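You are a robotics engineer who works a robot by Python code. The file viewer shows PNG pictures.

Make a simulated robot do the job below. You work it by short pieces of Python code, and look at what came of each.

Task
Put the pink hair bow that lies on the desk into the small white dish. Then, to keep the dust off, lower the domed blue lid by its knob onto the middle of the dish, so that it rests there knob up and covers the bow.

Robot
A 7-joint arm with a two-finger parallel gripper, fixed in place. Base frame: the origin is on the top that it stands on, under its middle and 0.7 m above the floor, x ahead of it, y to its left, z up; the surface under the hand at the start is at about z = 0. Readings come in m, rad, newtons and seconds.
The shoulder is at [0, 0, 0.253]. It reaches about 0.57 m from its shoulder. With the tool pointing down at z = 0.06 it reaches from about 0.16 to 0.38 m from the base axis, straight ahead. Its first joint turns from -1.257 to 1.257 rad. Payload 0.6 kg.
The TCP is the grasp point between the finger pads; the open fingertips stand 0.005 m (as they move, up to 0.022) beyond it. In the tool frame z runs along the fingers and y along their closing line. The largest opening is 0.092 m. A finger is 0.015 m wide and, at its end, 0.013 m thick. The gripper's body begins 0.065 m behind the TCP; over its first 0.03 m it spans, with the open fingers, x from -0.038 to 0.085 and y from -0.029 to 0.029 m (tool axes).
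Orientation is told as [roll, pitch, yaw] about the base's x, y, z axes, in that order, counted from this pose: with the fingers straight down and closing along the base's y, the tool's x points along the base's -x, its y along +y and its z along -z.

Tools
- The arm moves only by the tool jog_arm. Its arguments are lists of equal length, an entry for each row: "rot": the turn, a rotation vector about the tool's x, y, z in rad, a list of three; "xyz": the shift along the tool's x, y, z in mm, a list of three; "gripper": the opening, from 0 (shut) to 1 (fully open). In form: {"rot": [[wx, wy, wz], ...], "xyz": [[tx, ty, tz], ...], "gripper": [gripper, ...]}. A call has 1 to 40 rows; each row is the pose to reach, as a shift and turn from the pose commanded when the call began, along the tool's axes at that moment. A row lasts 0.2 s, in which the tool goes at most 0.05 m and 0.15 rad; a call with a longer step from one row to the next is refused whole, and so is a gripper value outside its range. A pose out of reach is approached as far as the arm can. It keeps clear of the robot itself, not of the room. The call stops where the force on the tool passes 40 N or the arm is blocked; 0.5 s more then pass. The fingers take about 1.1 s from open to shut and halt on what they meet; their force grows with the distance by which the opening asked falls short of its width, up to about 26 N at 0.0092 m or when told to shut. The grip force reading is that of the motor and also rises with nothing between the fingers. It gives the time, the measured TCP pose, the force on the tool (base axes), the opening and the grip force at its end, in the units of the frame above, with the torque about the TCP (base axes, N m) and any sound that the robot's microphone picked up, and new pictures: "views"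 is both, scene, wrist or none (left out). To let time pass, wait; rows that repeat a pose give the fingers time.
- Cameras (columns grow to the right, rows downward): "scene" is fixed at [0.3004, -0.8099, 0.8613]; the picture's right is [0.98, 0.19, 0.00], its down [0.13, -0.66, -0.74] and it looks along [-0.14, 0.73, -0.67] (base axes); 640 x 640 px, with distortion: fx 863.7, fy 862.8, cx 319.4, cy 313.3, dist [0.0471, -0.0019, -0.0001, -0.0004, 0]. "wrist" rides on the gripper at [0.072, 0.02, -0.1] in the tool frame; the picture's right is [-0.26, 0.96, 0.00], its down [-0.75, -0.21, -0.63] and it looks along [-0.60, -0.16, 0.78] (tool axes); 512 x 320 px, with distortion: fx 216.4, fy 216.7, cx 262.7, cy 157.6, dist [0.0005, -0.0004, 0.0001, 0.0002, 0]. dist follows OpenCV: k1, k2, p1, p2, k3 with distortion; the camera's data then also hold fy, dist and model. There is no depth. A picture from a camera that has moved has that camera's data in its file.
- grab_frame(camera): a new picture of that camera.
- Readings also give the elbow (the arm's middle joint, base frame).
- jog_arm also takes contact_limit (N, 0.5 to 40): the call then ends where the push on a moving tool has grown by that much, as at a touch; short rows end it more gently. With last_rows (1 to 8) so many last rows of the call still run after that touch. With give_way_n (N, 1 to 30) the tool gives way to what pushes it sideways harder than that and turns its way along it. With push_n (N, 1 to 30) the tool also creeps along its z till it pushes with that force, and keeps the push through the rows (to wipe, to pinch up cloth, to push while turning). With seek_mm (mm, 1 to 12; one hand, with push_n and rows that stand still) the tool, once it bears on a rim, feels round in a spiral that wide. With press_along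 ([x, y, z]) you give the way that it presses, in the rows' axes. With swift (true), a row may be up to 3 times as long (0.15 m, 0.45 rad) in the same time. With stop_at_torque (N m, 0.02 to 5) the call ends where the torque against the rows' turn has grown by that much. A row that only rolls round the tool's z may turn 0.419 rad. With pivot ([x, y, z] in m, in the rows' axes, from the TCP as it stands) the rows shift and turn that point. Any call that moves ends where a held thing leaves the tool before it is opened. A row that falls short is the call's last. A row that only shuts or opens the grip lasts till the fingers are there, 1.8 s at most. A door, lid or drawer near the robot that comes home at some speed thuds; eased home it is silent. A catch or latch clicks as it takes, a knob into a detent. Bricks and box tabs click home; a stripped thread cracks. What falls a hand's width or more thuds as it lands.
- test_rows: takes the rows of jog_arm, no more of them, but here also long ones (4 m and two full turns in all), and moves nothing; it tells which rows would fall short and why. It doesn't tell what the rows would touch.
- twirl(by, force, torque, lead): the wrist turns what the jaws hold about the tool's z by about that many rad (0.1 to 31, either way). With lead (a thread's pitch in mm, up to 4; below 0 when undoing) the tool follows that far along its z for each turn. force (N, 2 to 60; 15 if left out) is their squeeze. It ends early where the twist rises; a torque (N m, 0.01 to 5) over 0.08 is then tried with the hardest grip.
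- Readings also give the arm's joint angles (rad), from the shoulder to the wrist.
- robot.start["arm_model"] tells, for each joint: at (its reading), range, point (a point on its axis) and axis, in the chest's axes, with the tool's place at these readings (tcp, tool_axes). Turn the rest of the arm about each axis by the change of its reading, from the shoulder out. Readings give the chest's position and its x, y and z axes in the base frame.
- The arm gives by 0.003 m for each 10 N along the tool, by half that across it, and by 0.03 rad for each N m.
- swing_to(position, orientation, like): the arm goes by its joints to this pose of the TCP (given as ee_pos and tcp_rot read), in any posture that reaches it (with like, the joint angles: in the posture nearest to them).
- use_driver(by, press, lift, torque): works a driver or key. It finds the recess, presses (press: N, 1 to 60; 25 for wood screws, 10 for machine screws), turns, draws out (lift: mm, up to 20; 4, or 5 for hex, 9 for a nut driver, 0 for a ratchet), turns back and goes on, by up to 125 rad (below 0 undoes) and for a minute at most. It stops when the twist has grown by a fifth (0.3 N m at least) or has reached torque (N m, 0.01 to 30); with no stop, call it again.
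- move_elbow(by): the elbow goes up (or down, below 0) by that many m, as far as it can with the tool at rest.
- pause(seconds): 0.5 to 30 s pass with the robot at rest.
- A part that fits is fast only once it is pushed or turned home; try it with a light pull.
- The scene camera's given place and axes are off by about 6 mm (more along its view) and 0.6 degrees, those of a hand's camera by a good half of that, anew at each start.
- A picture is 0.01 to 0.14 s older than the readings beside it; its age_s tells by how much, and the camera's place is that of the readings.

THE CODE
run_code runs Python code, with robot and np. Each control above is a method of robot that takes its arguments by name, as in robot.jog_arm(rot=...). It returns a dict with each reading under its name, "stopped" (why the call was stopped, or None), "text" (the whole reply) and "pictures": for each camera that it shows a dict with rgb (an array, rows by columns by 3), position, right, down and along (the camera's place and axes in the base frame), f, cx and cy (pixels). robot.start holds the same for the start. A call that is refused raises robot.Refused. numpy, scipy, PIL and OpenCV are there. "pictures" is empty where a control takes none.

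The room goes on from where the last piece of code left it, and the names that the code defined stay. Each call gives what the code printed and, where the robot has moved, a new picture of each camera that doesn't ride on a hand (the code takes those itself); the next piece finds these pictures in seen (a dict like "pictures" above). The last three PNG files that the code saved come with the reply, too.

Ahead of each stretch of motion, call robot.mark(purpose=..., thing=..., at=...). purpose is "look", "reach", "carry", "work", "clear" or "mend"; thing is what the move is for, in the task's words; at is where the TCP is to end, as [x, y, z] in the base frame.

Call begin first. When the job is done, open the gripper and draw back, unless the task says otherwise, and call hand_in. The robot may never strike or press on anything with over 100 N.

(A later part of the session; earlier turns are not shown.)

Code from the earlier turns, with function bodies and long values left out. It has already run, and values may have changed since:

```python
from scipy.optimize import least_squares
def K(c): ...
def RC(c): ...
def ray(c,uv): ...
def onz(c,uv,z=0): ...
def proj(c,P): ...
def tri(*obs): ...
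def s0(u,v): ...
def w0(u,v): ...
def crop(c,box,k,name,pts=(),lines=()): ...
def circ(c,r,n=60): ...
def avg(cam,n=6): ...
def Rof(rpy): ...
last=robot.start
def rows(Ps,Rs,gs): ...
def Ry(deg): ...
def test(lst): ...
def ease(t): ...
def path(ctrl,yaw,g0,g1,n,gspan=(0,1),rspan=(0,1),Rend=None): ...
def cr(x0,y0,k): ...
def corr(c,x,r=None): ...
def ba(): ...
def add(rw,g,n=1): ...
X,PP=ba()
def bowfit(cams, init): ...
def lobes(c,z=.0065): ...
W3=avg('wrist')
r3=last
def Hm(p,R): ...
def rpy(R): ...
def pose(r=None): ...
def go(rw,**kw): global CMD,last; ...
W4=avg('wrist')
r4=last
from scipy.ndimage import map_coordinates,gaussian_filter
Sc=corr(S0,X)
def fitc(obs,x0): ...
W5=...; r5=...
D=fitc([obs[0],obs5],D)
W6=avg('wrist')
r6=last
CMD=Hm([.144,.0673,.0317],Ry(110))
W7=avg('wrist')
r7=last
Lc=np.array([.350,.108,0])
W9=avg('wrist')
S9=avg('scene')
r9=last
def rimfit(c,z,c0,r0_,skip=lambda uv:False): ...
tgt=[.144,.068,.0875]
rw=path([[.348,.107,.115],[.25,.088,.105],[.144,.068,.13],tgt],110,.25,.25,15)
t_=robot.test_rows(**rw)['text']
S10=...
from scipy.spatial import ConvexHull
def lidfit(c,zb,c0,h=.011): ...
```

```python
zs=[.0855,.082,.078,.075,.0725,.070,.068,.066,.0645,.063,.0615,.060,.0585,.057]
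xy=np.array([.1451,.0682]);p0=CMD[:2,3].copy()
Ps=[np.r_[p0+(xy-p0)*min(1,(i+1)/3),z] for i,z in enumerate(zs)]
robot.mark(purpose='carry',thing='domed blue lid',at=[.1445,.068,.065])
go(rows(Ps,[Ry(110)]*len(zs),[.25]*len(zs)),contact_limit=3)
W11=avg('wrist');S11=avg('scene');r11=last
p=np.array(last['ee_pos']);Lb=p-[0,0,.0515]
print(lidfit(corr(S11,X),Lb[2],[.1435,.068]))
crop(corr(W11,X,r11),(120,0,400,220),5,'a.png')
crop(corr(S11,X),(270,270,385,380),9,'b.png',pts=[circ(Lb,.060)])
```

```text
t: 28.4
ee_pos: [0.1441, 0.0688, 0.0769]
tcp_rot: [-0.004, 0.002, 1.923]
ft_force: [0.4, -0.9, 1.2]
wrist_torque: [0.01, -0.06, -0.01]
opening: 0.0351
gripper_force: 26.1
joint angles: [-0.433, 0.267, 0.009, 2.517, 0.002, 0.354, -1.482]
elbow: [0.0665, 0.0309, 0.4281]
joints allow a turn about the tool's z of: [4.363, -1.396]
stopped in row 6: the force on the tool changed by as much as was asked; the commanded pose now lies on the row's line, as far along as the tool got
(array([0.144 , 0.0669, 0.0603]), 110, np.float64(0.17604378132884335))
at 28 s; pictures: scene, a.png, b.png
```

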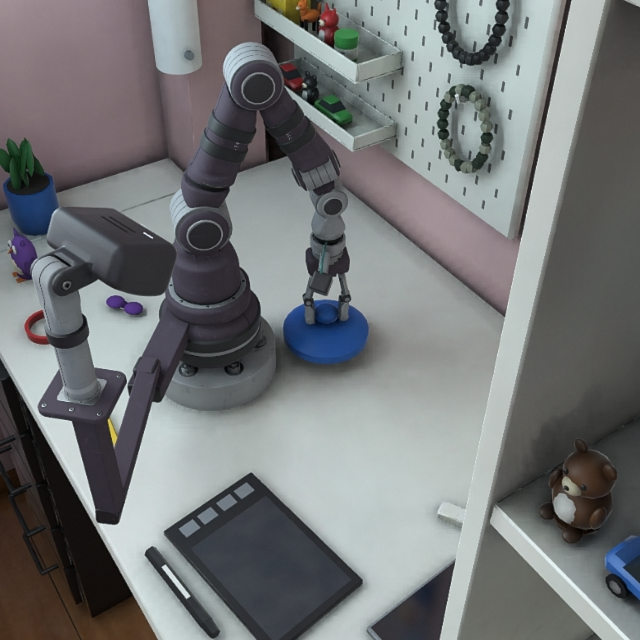

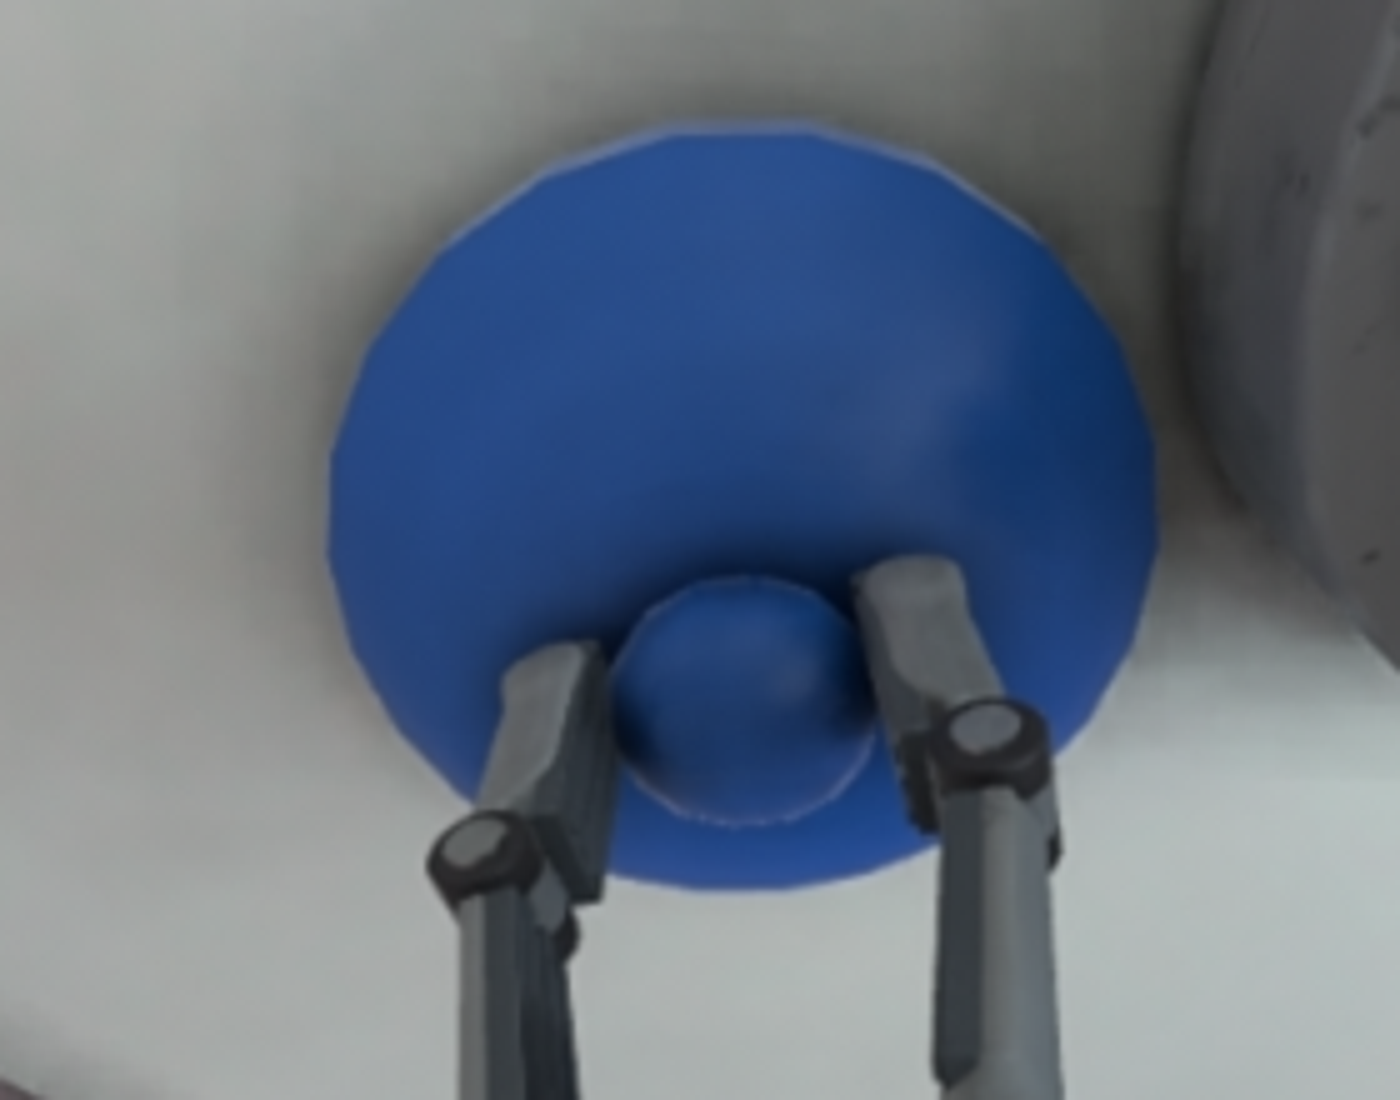

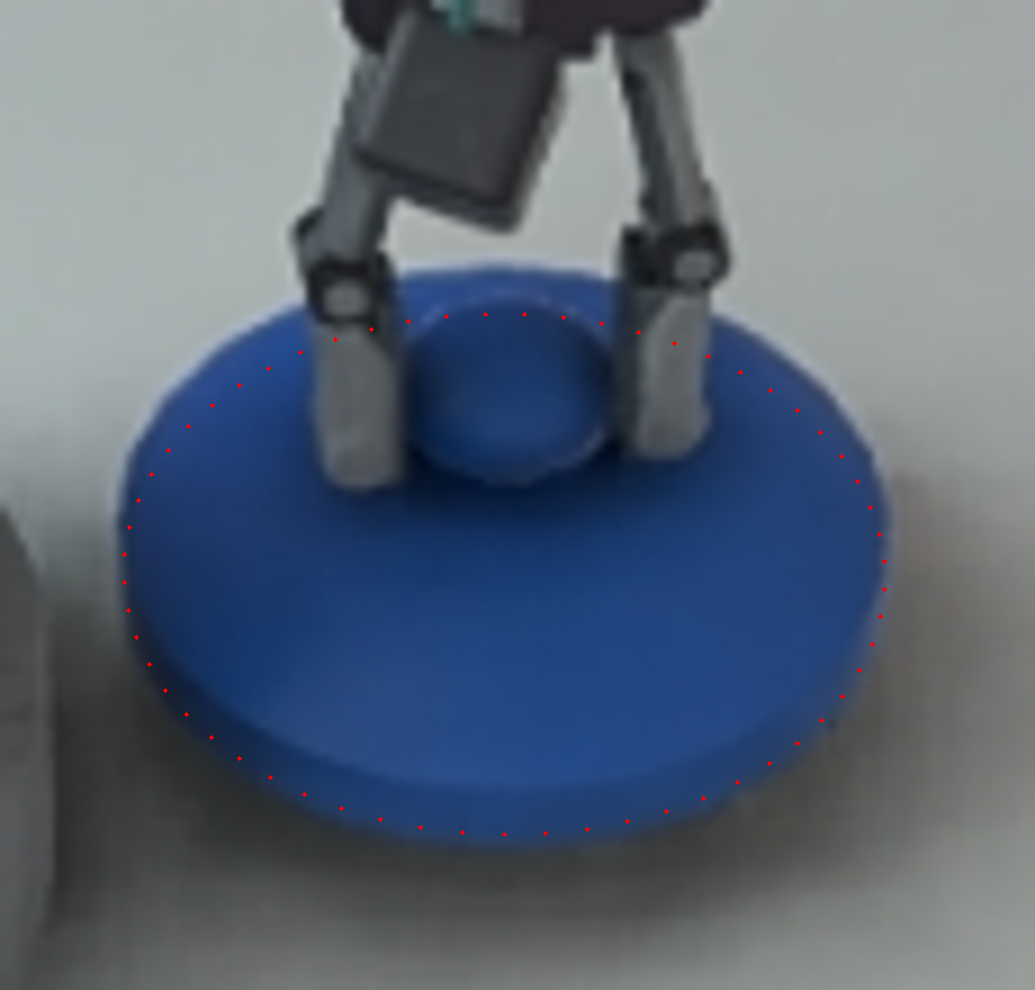

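```python
for nm,c in [('a.png',corr(W7,X,r7)),('b.png',corr(W9,X,r9))]:
    e=dict(c);e['rgb']=np.clip((c['rgb'].astype(float)-60)*1.7,0,255).astype(np.uint8)
    crop(e,(380,0,512,170),7,nm,pts=[circ([.144,.068,.0215],.054)])
e=dict(corr(W4,X,r4));e['rgb']=np.clip((e['rgb'].astype(float)-70)*1.8,0,255).astype(np.uint8)
crop(e,(385,155,512,270),9,'c.png',pts=[circ([.144,.068,.0215],.054),circ([.144,.068,0],.035,30)])
for z in(.018,.021,.024):
    for n,c in [('S9',corr(S9,X)),('W3',corr(W3,X,r3)),('W4',corr(W4,X,r4)),('W5',corr(W5,X,r5)),('W6',corr(W6,X,r6)),('W7',corr(W7,X,r7))]:
        try: print(z,n,rimfit(c,z,D,.054,skip=lambda uv:uv[0]>505 or uv[1]<5))
        except Exception as ex: print(n,ex)
```

```text
0.018 S9 (array([0.1431, 0.0712, 0.0542]), 82, np.float64(0.29081843866896745))
0.018 W3 (array([0.141 , 0.0697, 0.0559]), 56, np.float64(0.5852410967690755))
0.018 W4 (array([0.1409, 0.0711, 0.0543]), 49, np.float64(0.37000627629149574))
0.018 W5 (array([0.1443, 0.0681, 0.0548]), 81, np.float64(0.15745423537864844))
0.018 W6 (array([0.1444, 0.0706, 0.0551]), 79, np.float64(0.1733296264141218))
0.018 W7 (array([0.1418, 0.065 , 0.0555]), 34, np.float64(0.2908199866025023))
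0.021 S9 (array([0.1436, 0.0681, 0.054 ]), 88, np.float64(0.4433014640931564))
0.021 W3 (array([0.1429, 0.0655, 0.0526]), 64, np.float64(0.46133316117389495))
0.021 W4 (array([0.1409, 0.0666, 0.0545]), 41, np.float64(0.7771780775144704))
0.021 W5 (array([0.1445, 0.0665, 0.0537]), 83, np.float64(0.19474397769622676))
0.021 W6 (array([0.1446, 0.0689, 0.0539]), 87, np.float64(0.1825884377413961))
0.021 W7 (array([0.1455, 0.0641, 0.0548]), 33, np.float64(0.23057729942897037))
0.024 S9 (array([0.1442, 0.065 , 0.0538]), 86, np.float64(0.34205226066671635))
0.024 W3 (array([0.1436, 0.0606, 0.0507]), 29, np.float64(0.3739808379048387))
0.024 W4 (array([0.1423, 0.0599, 0.0503]), 19, np.float64(0.19003497850186152))
0.024 W5 (array([0.1446, 0.0652, 0.0527]), 82, np.float64(0.2781408995219878))
0.024 W6 (array([0.1448, 0.0668, 0.0525]), 84, np.float64(0.1422482929397846))
0.024 W7 (array([0.1493, 0.0666, 0.0509]), 21, np.float64(0.14399873507530553))
at 28 s; pictures: a.png, b.png, c.png
```

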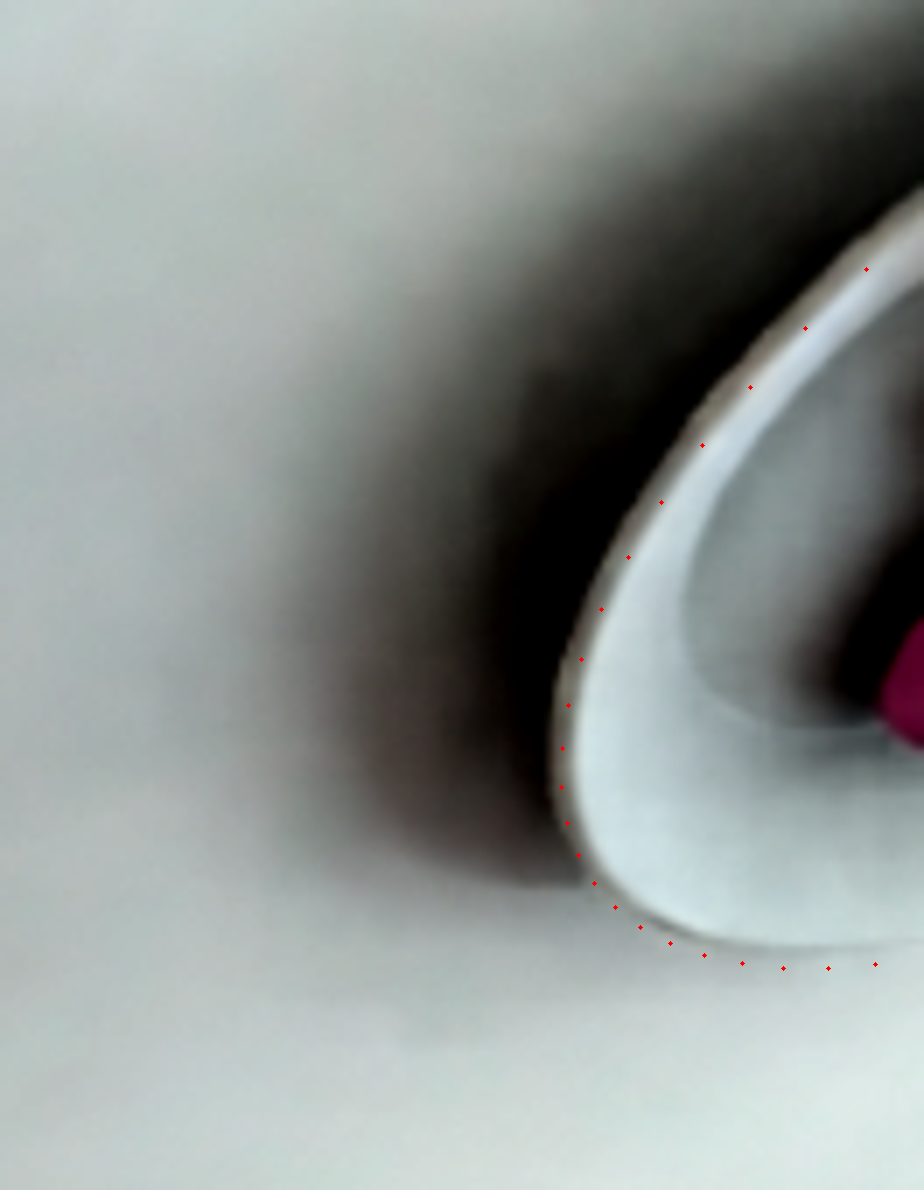

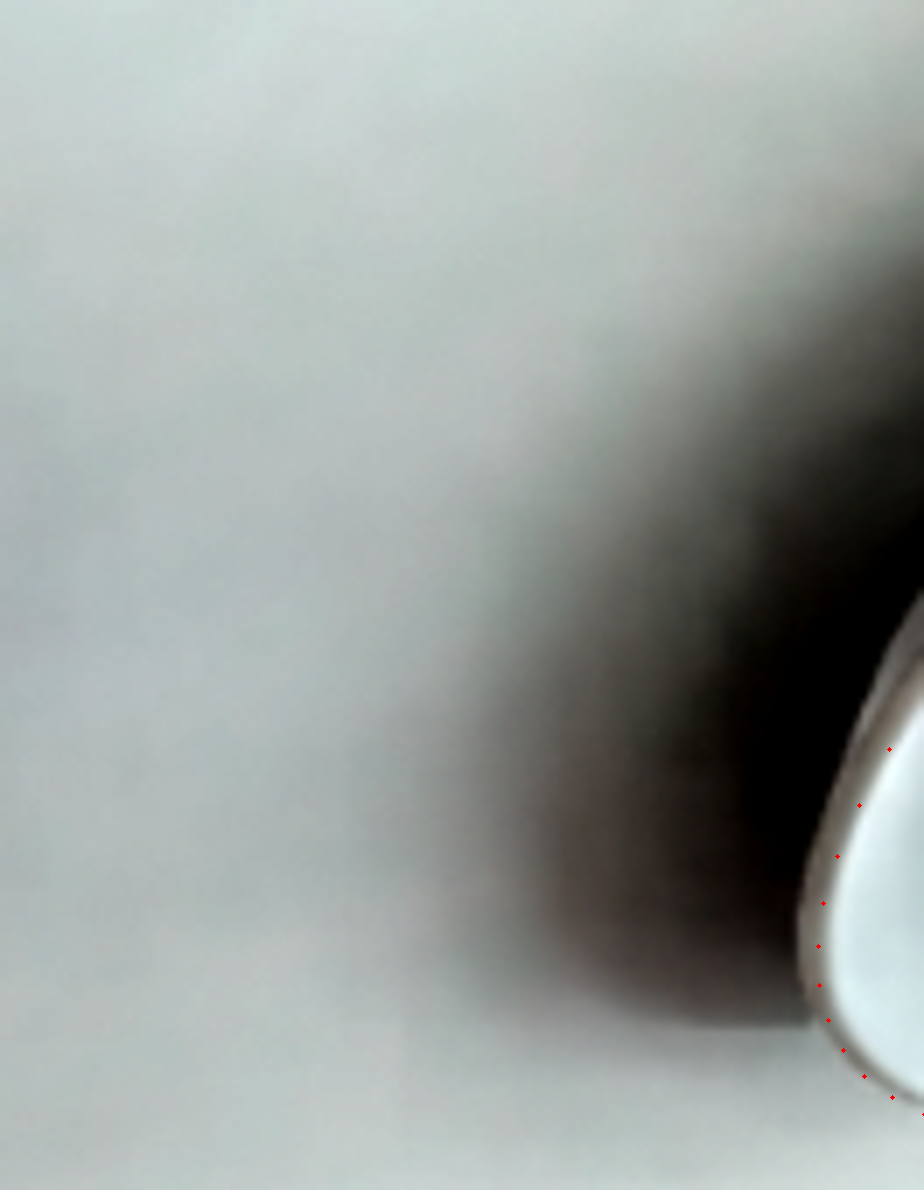

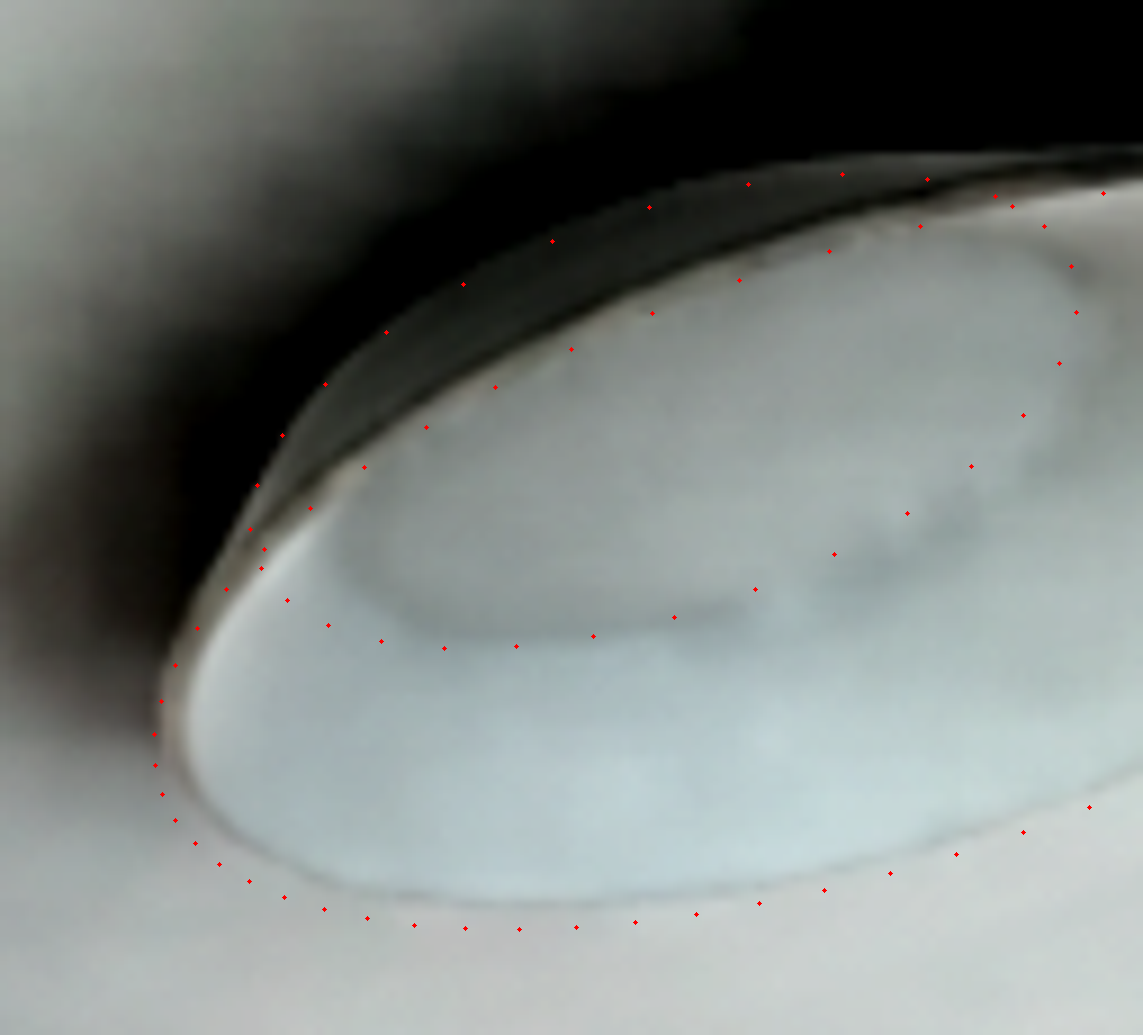

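```python
CMD=Hm([.1445,.0682,.0762],Ry(110))
tgt=[.18,.055,.17]
robot.mark(purpose='clear',thing='domed blue lid',at=tgt)
go(dict(xyz=[[0,0,0]],rot=[[0,0,0]],gripper=[.6]),views='both')
Wr=last['pictures']['wrist'];rr_=last
print(lidfit(corr(last['pictures']['scene'],X),.0245,[.1435,.068]))
go(path([[.146,.068,.14],tgt],110,.6,1,7))
W12=avg('wrist');S12=avg('scene');r12=last
for zb in(.022,.0245):
    print(zb,lidfit(corr(S12,X),zb,[.1435,.068]),lidfit(corr(W12,X,r12),zb,[.1435,.068]))
Lb=np.array([.144,.0675,.0235])
crop(corr(Wr,X,rr_),(120,0,400,220),5,'a.png')
crop(corr(S12,X),(270,270,385,380),9,'b.png',pts=[circ(Lb,.060),circ(Lb+[0,0,.011],.060),Lb+[0,0,.038]])
crop(corr(W12,X,r12),(0,0,512,320),3,'c.png',pts=[circ(Lb+[0,0,.011],.060),Lb+[0,0,.038]])
```

```text
t: 29.4
ee_pos: [0.1441, 0.0688, 0.0769]
tcp_rot: [-0.004, 0.002, 1.923]
ft_force: [0.2, 0.9, 0.4]
mean force: [-0.15, -0.18, -0.04]
wrist_torque: [-0.04, 0.01, 0.01]
opening: 0.0555
gripper_force: 0.1
joint angles: [-0.433, 0.267, 0.009, 2.517, 0.002, 0.354, -1.482]
elbow: [0.0665, 0.0309, 0.4281]
joints allow a turn about the tool's z of: [4.363, -1.396]
(array([0.144 , 0.0678, 0.0603]), 110, np.float64(0.13117116688826513))
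t: 31.2
ee_pos: [0.1808, 0.0543, 0.1704]
tcp_rot: [0.003, -0.002, 1.921]
ft_force: [0.3, -0.1, -0.1]
wrist_torque: [0.0, 0.02, 0.0]
opening: 0.0922
gripper_force: 0.0
joint angles: [-0.353, -0.017, -0.059, 2.19, -0.005, 0.97, -1.625]
elbow: [0.0199, 0.0058, 0.4418]
joints allow a turn about the tool's z of: [4.538, -1.222]
0.022 (array([0.1434, 0.0704, 0.0605]), 121, np.float64(0.1340391763068851)) (array([0.1438, 0.0704, 0.0598]), 121, np.float64(0.22764949180850635))
0.0245 (array([0.1439, 0.0678, 0.0603]), 121, np.float64(0.1332852107752842)) (array([0.1443, 0.0695, 0.0592]), 121, np.float64(0.2102663681949366))
at 31 s; pictures: scene, a.png, b.png, c.png
```

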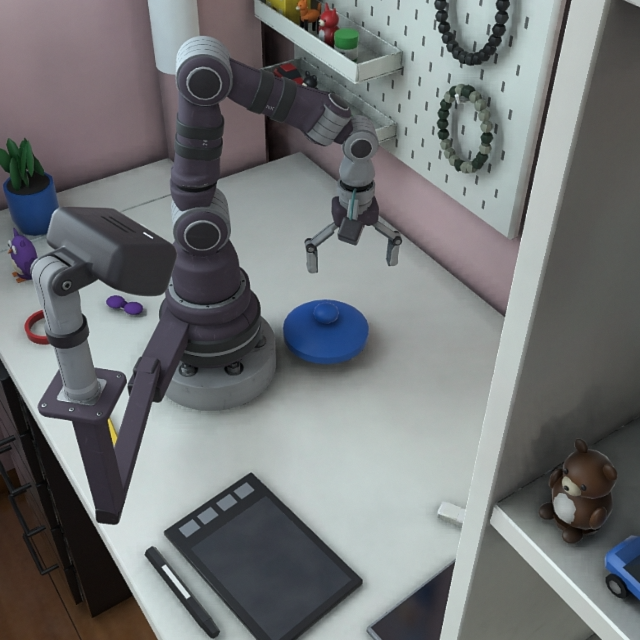

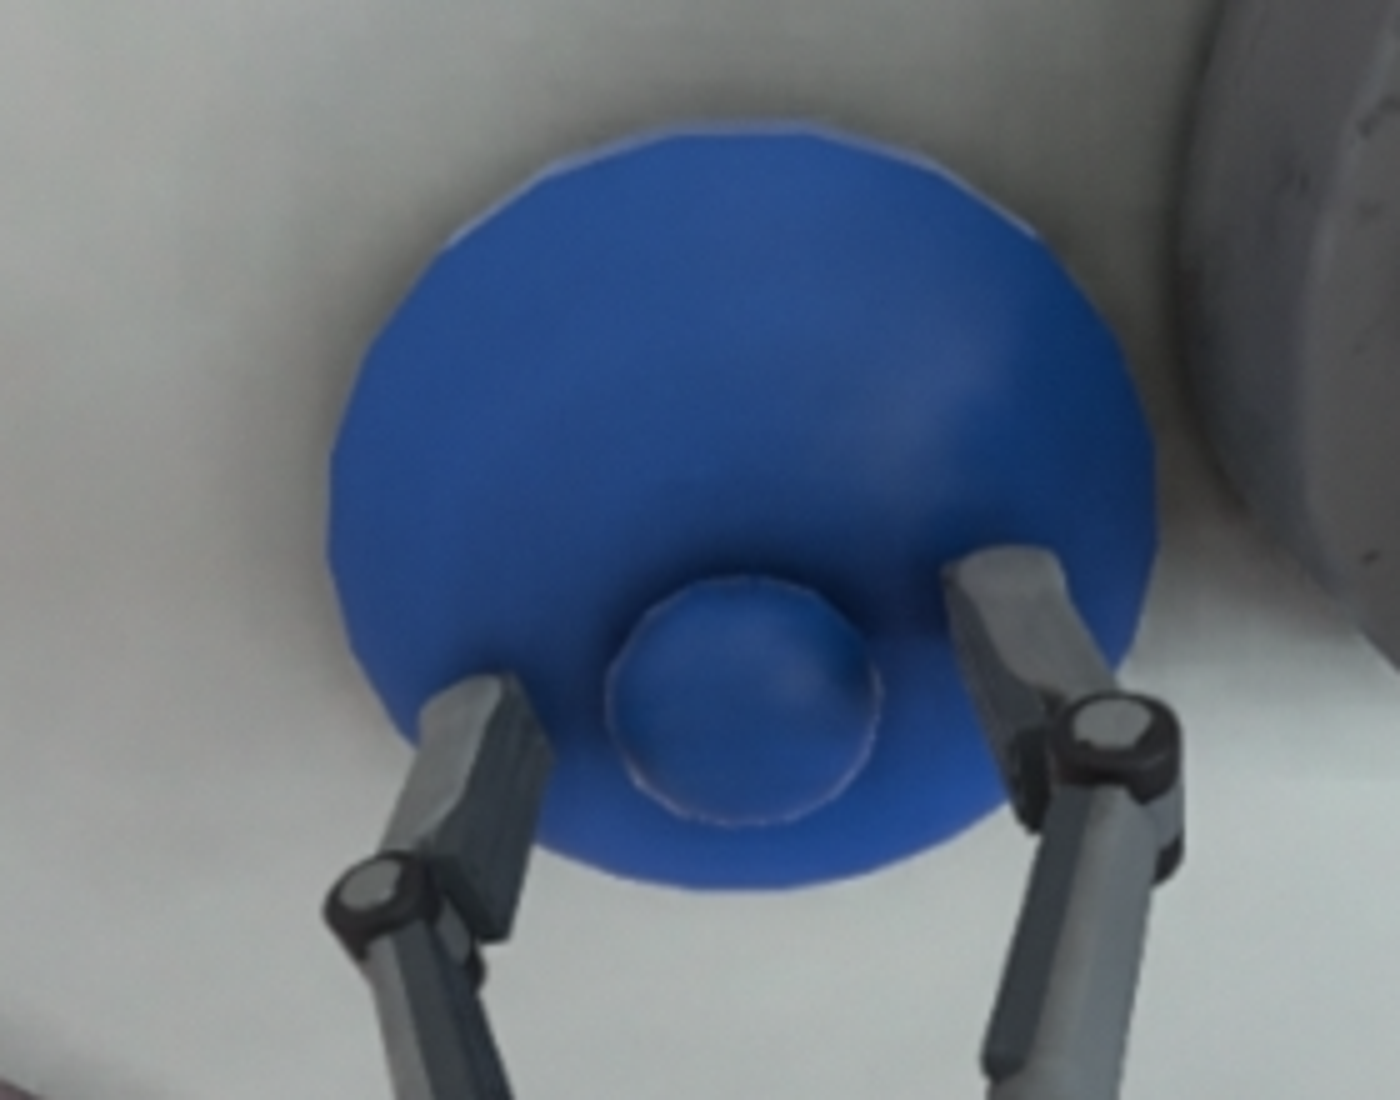

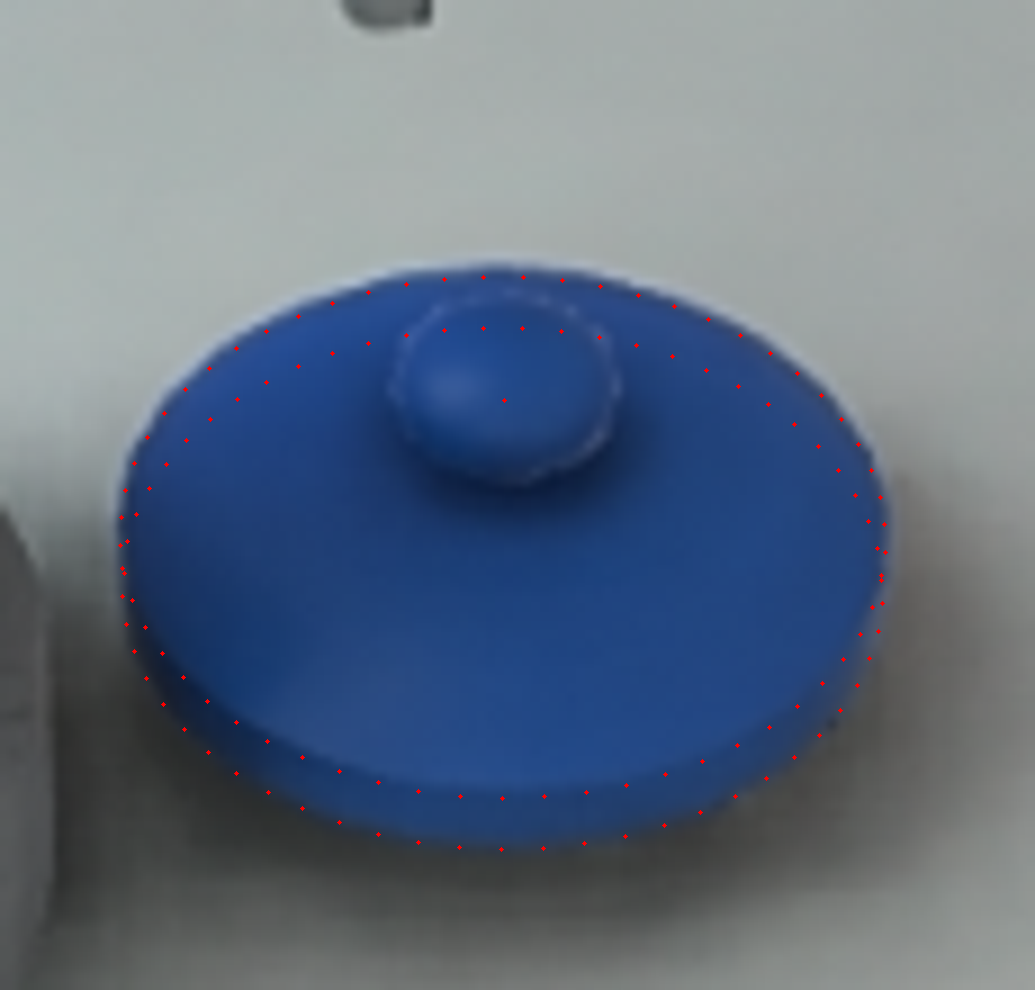

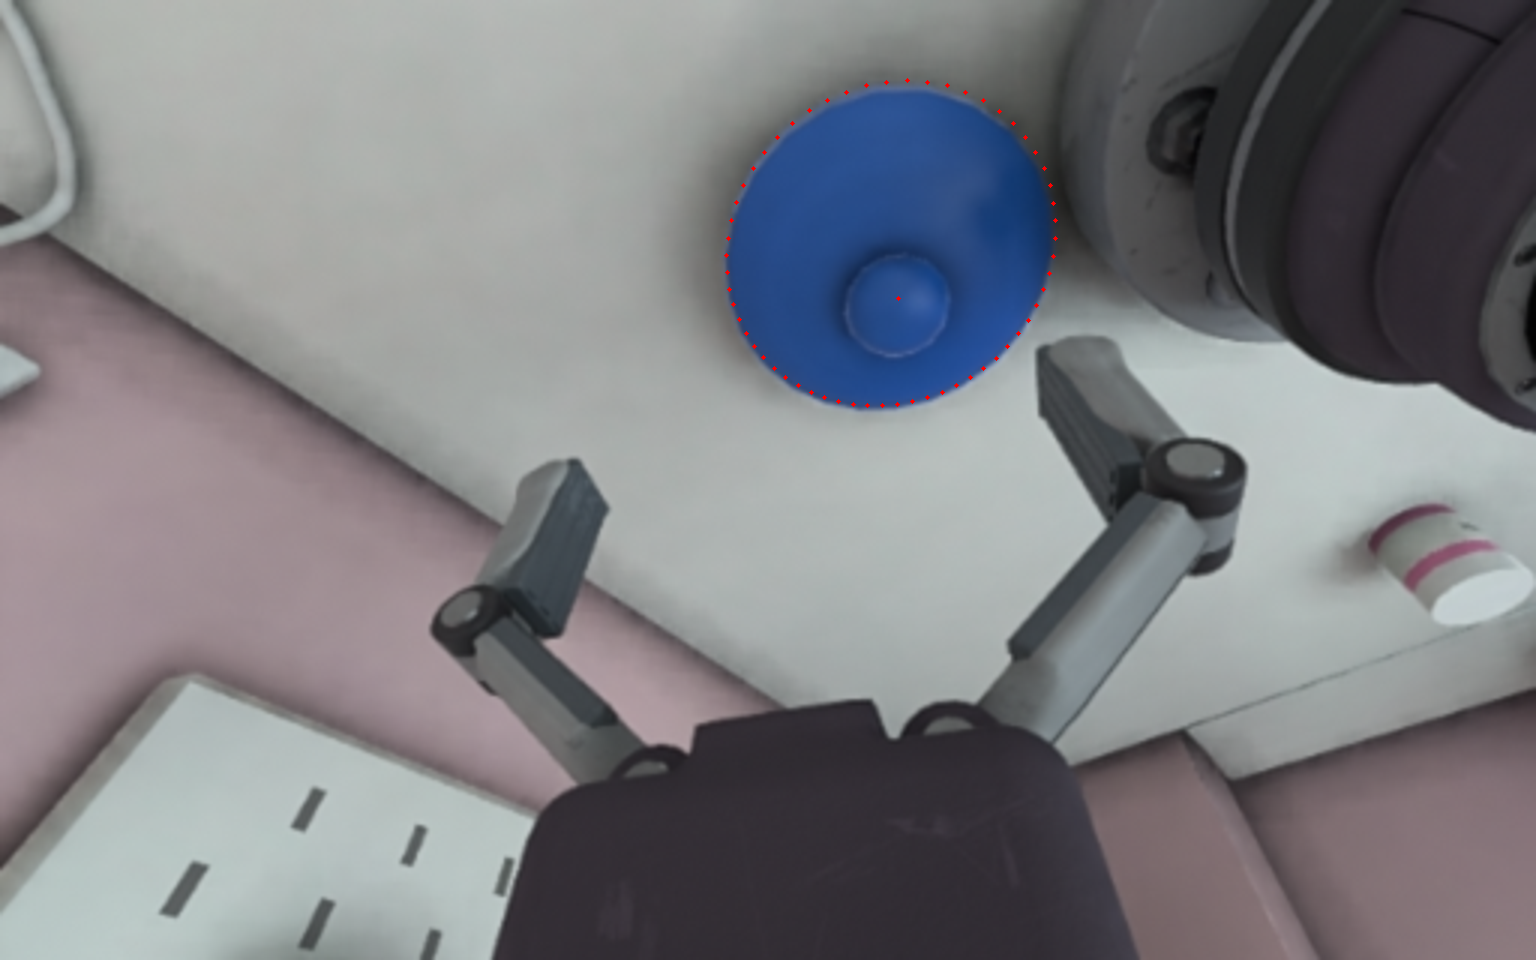

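Request:
hand_in()

```text
Handed in.
```

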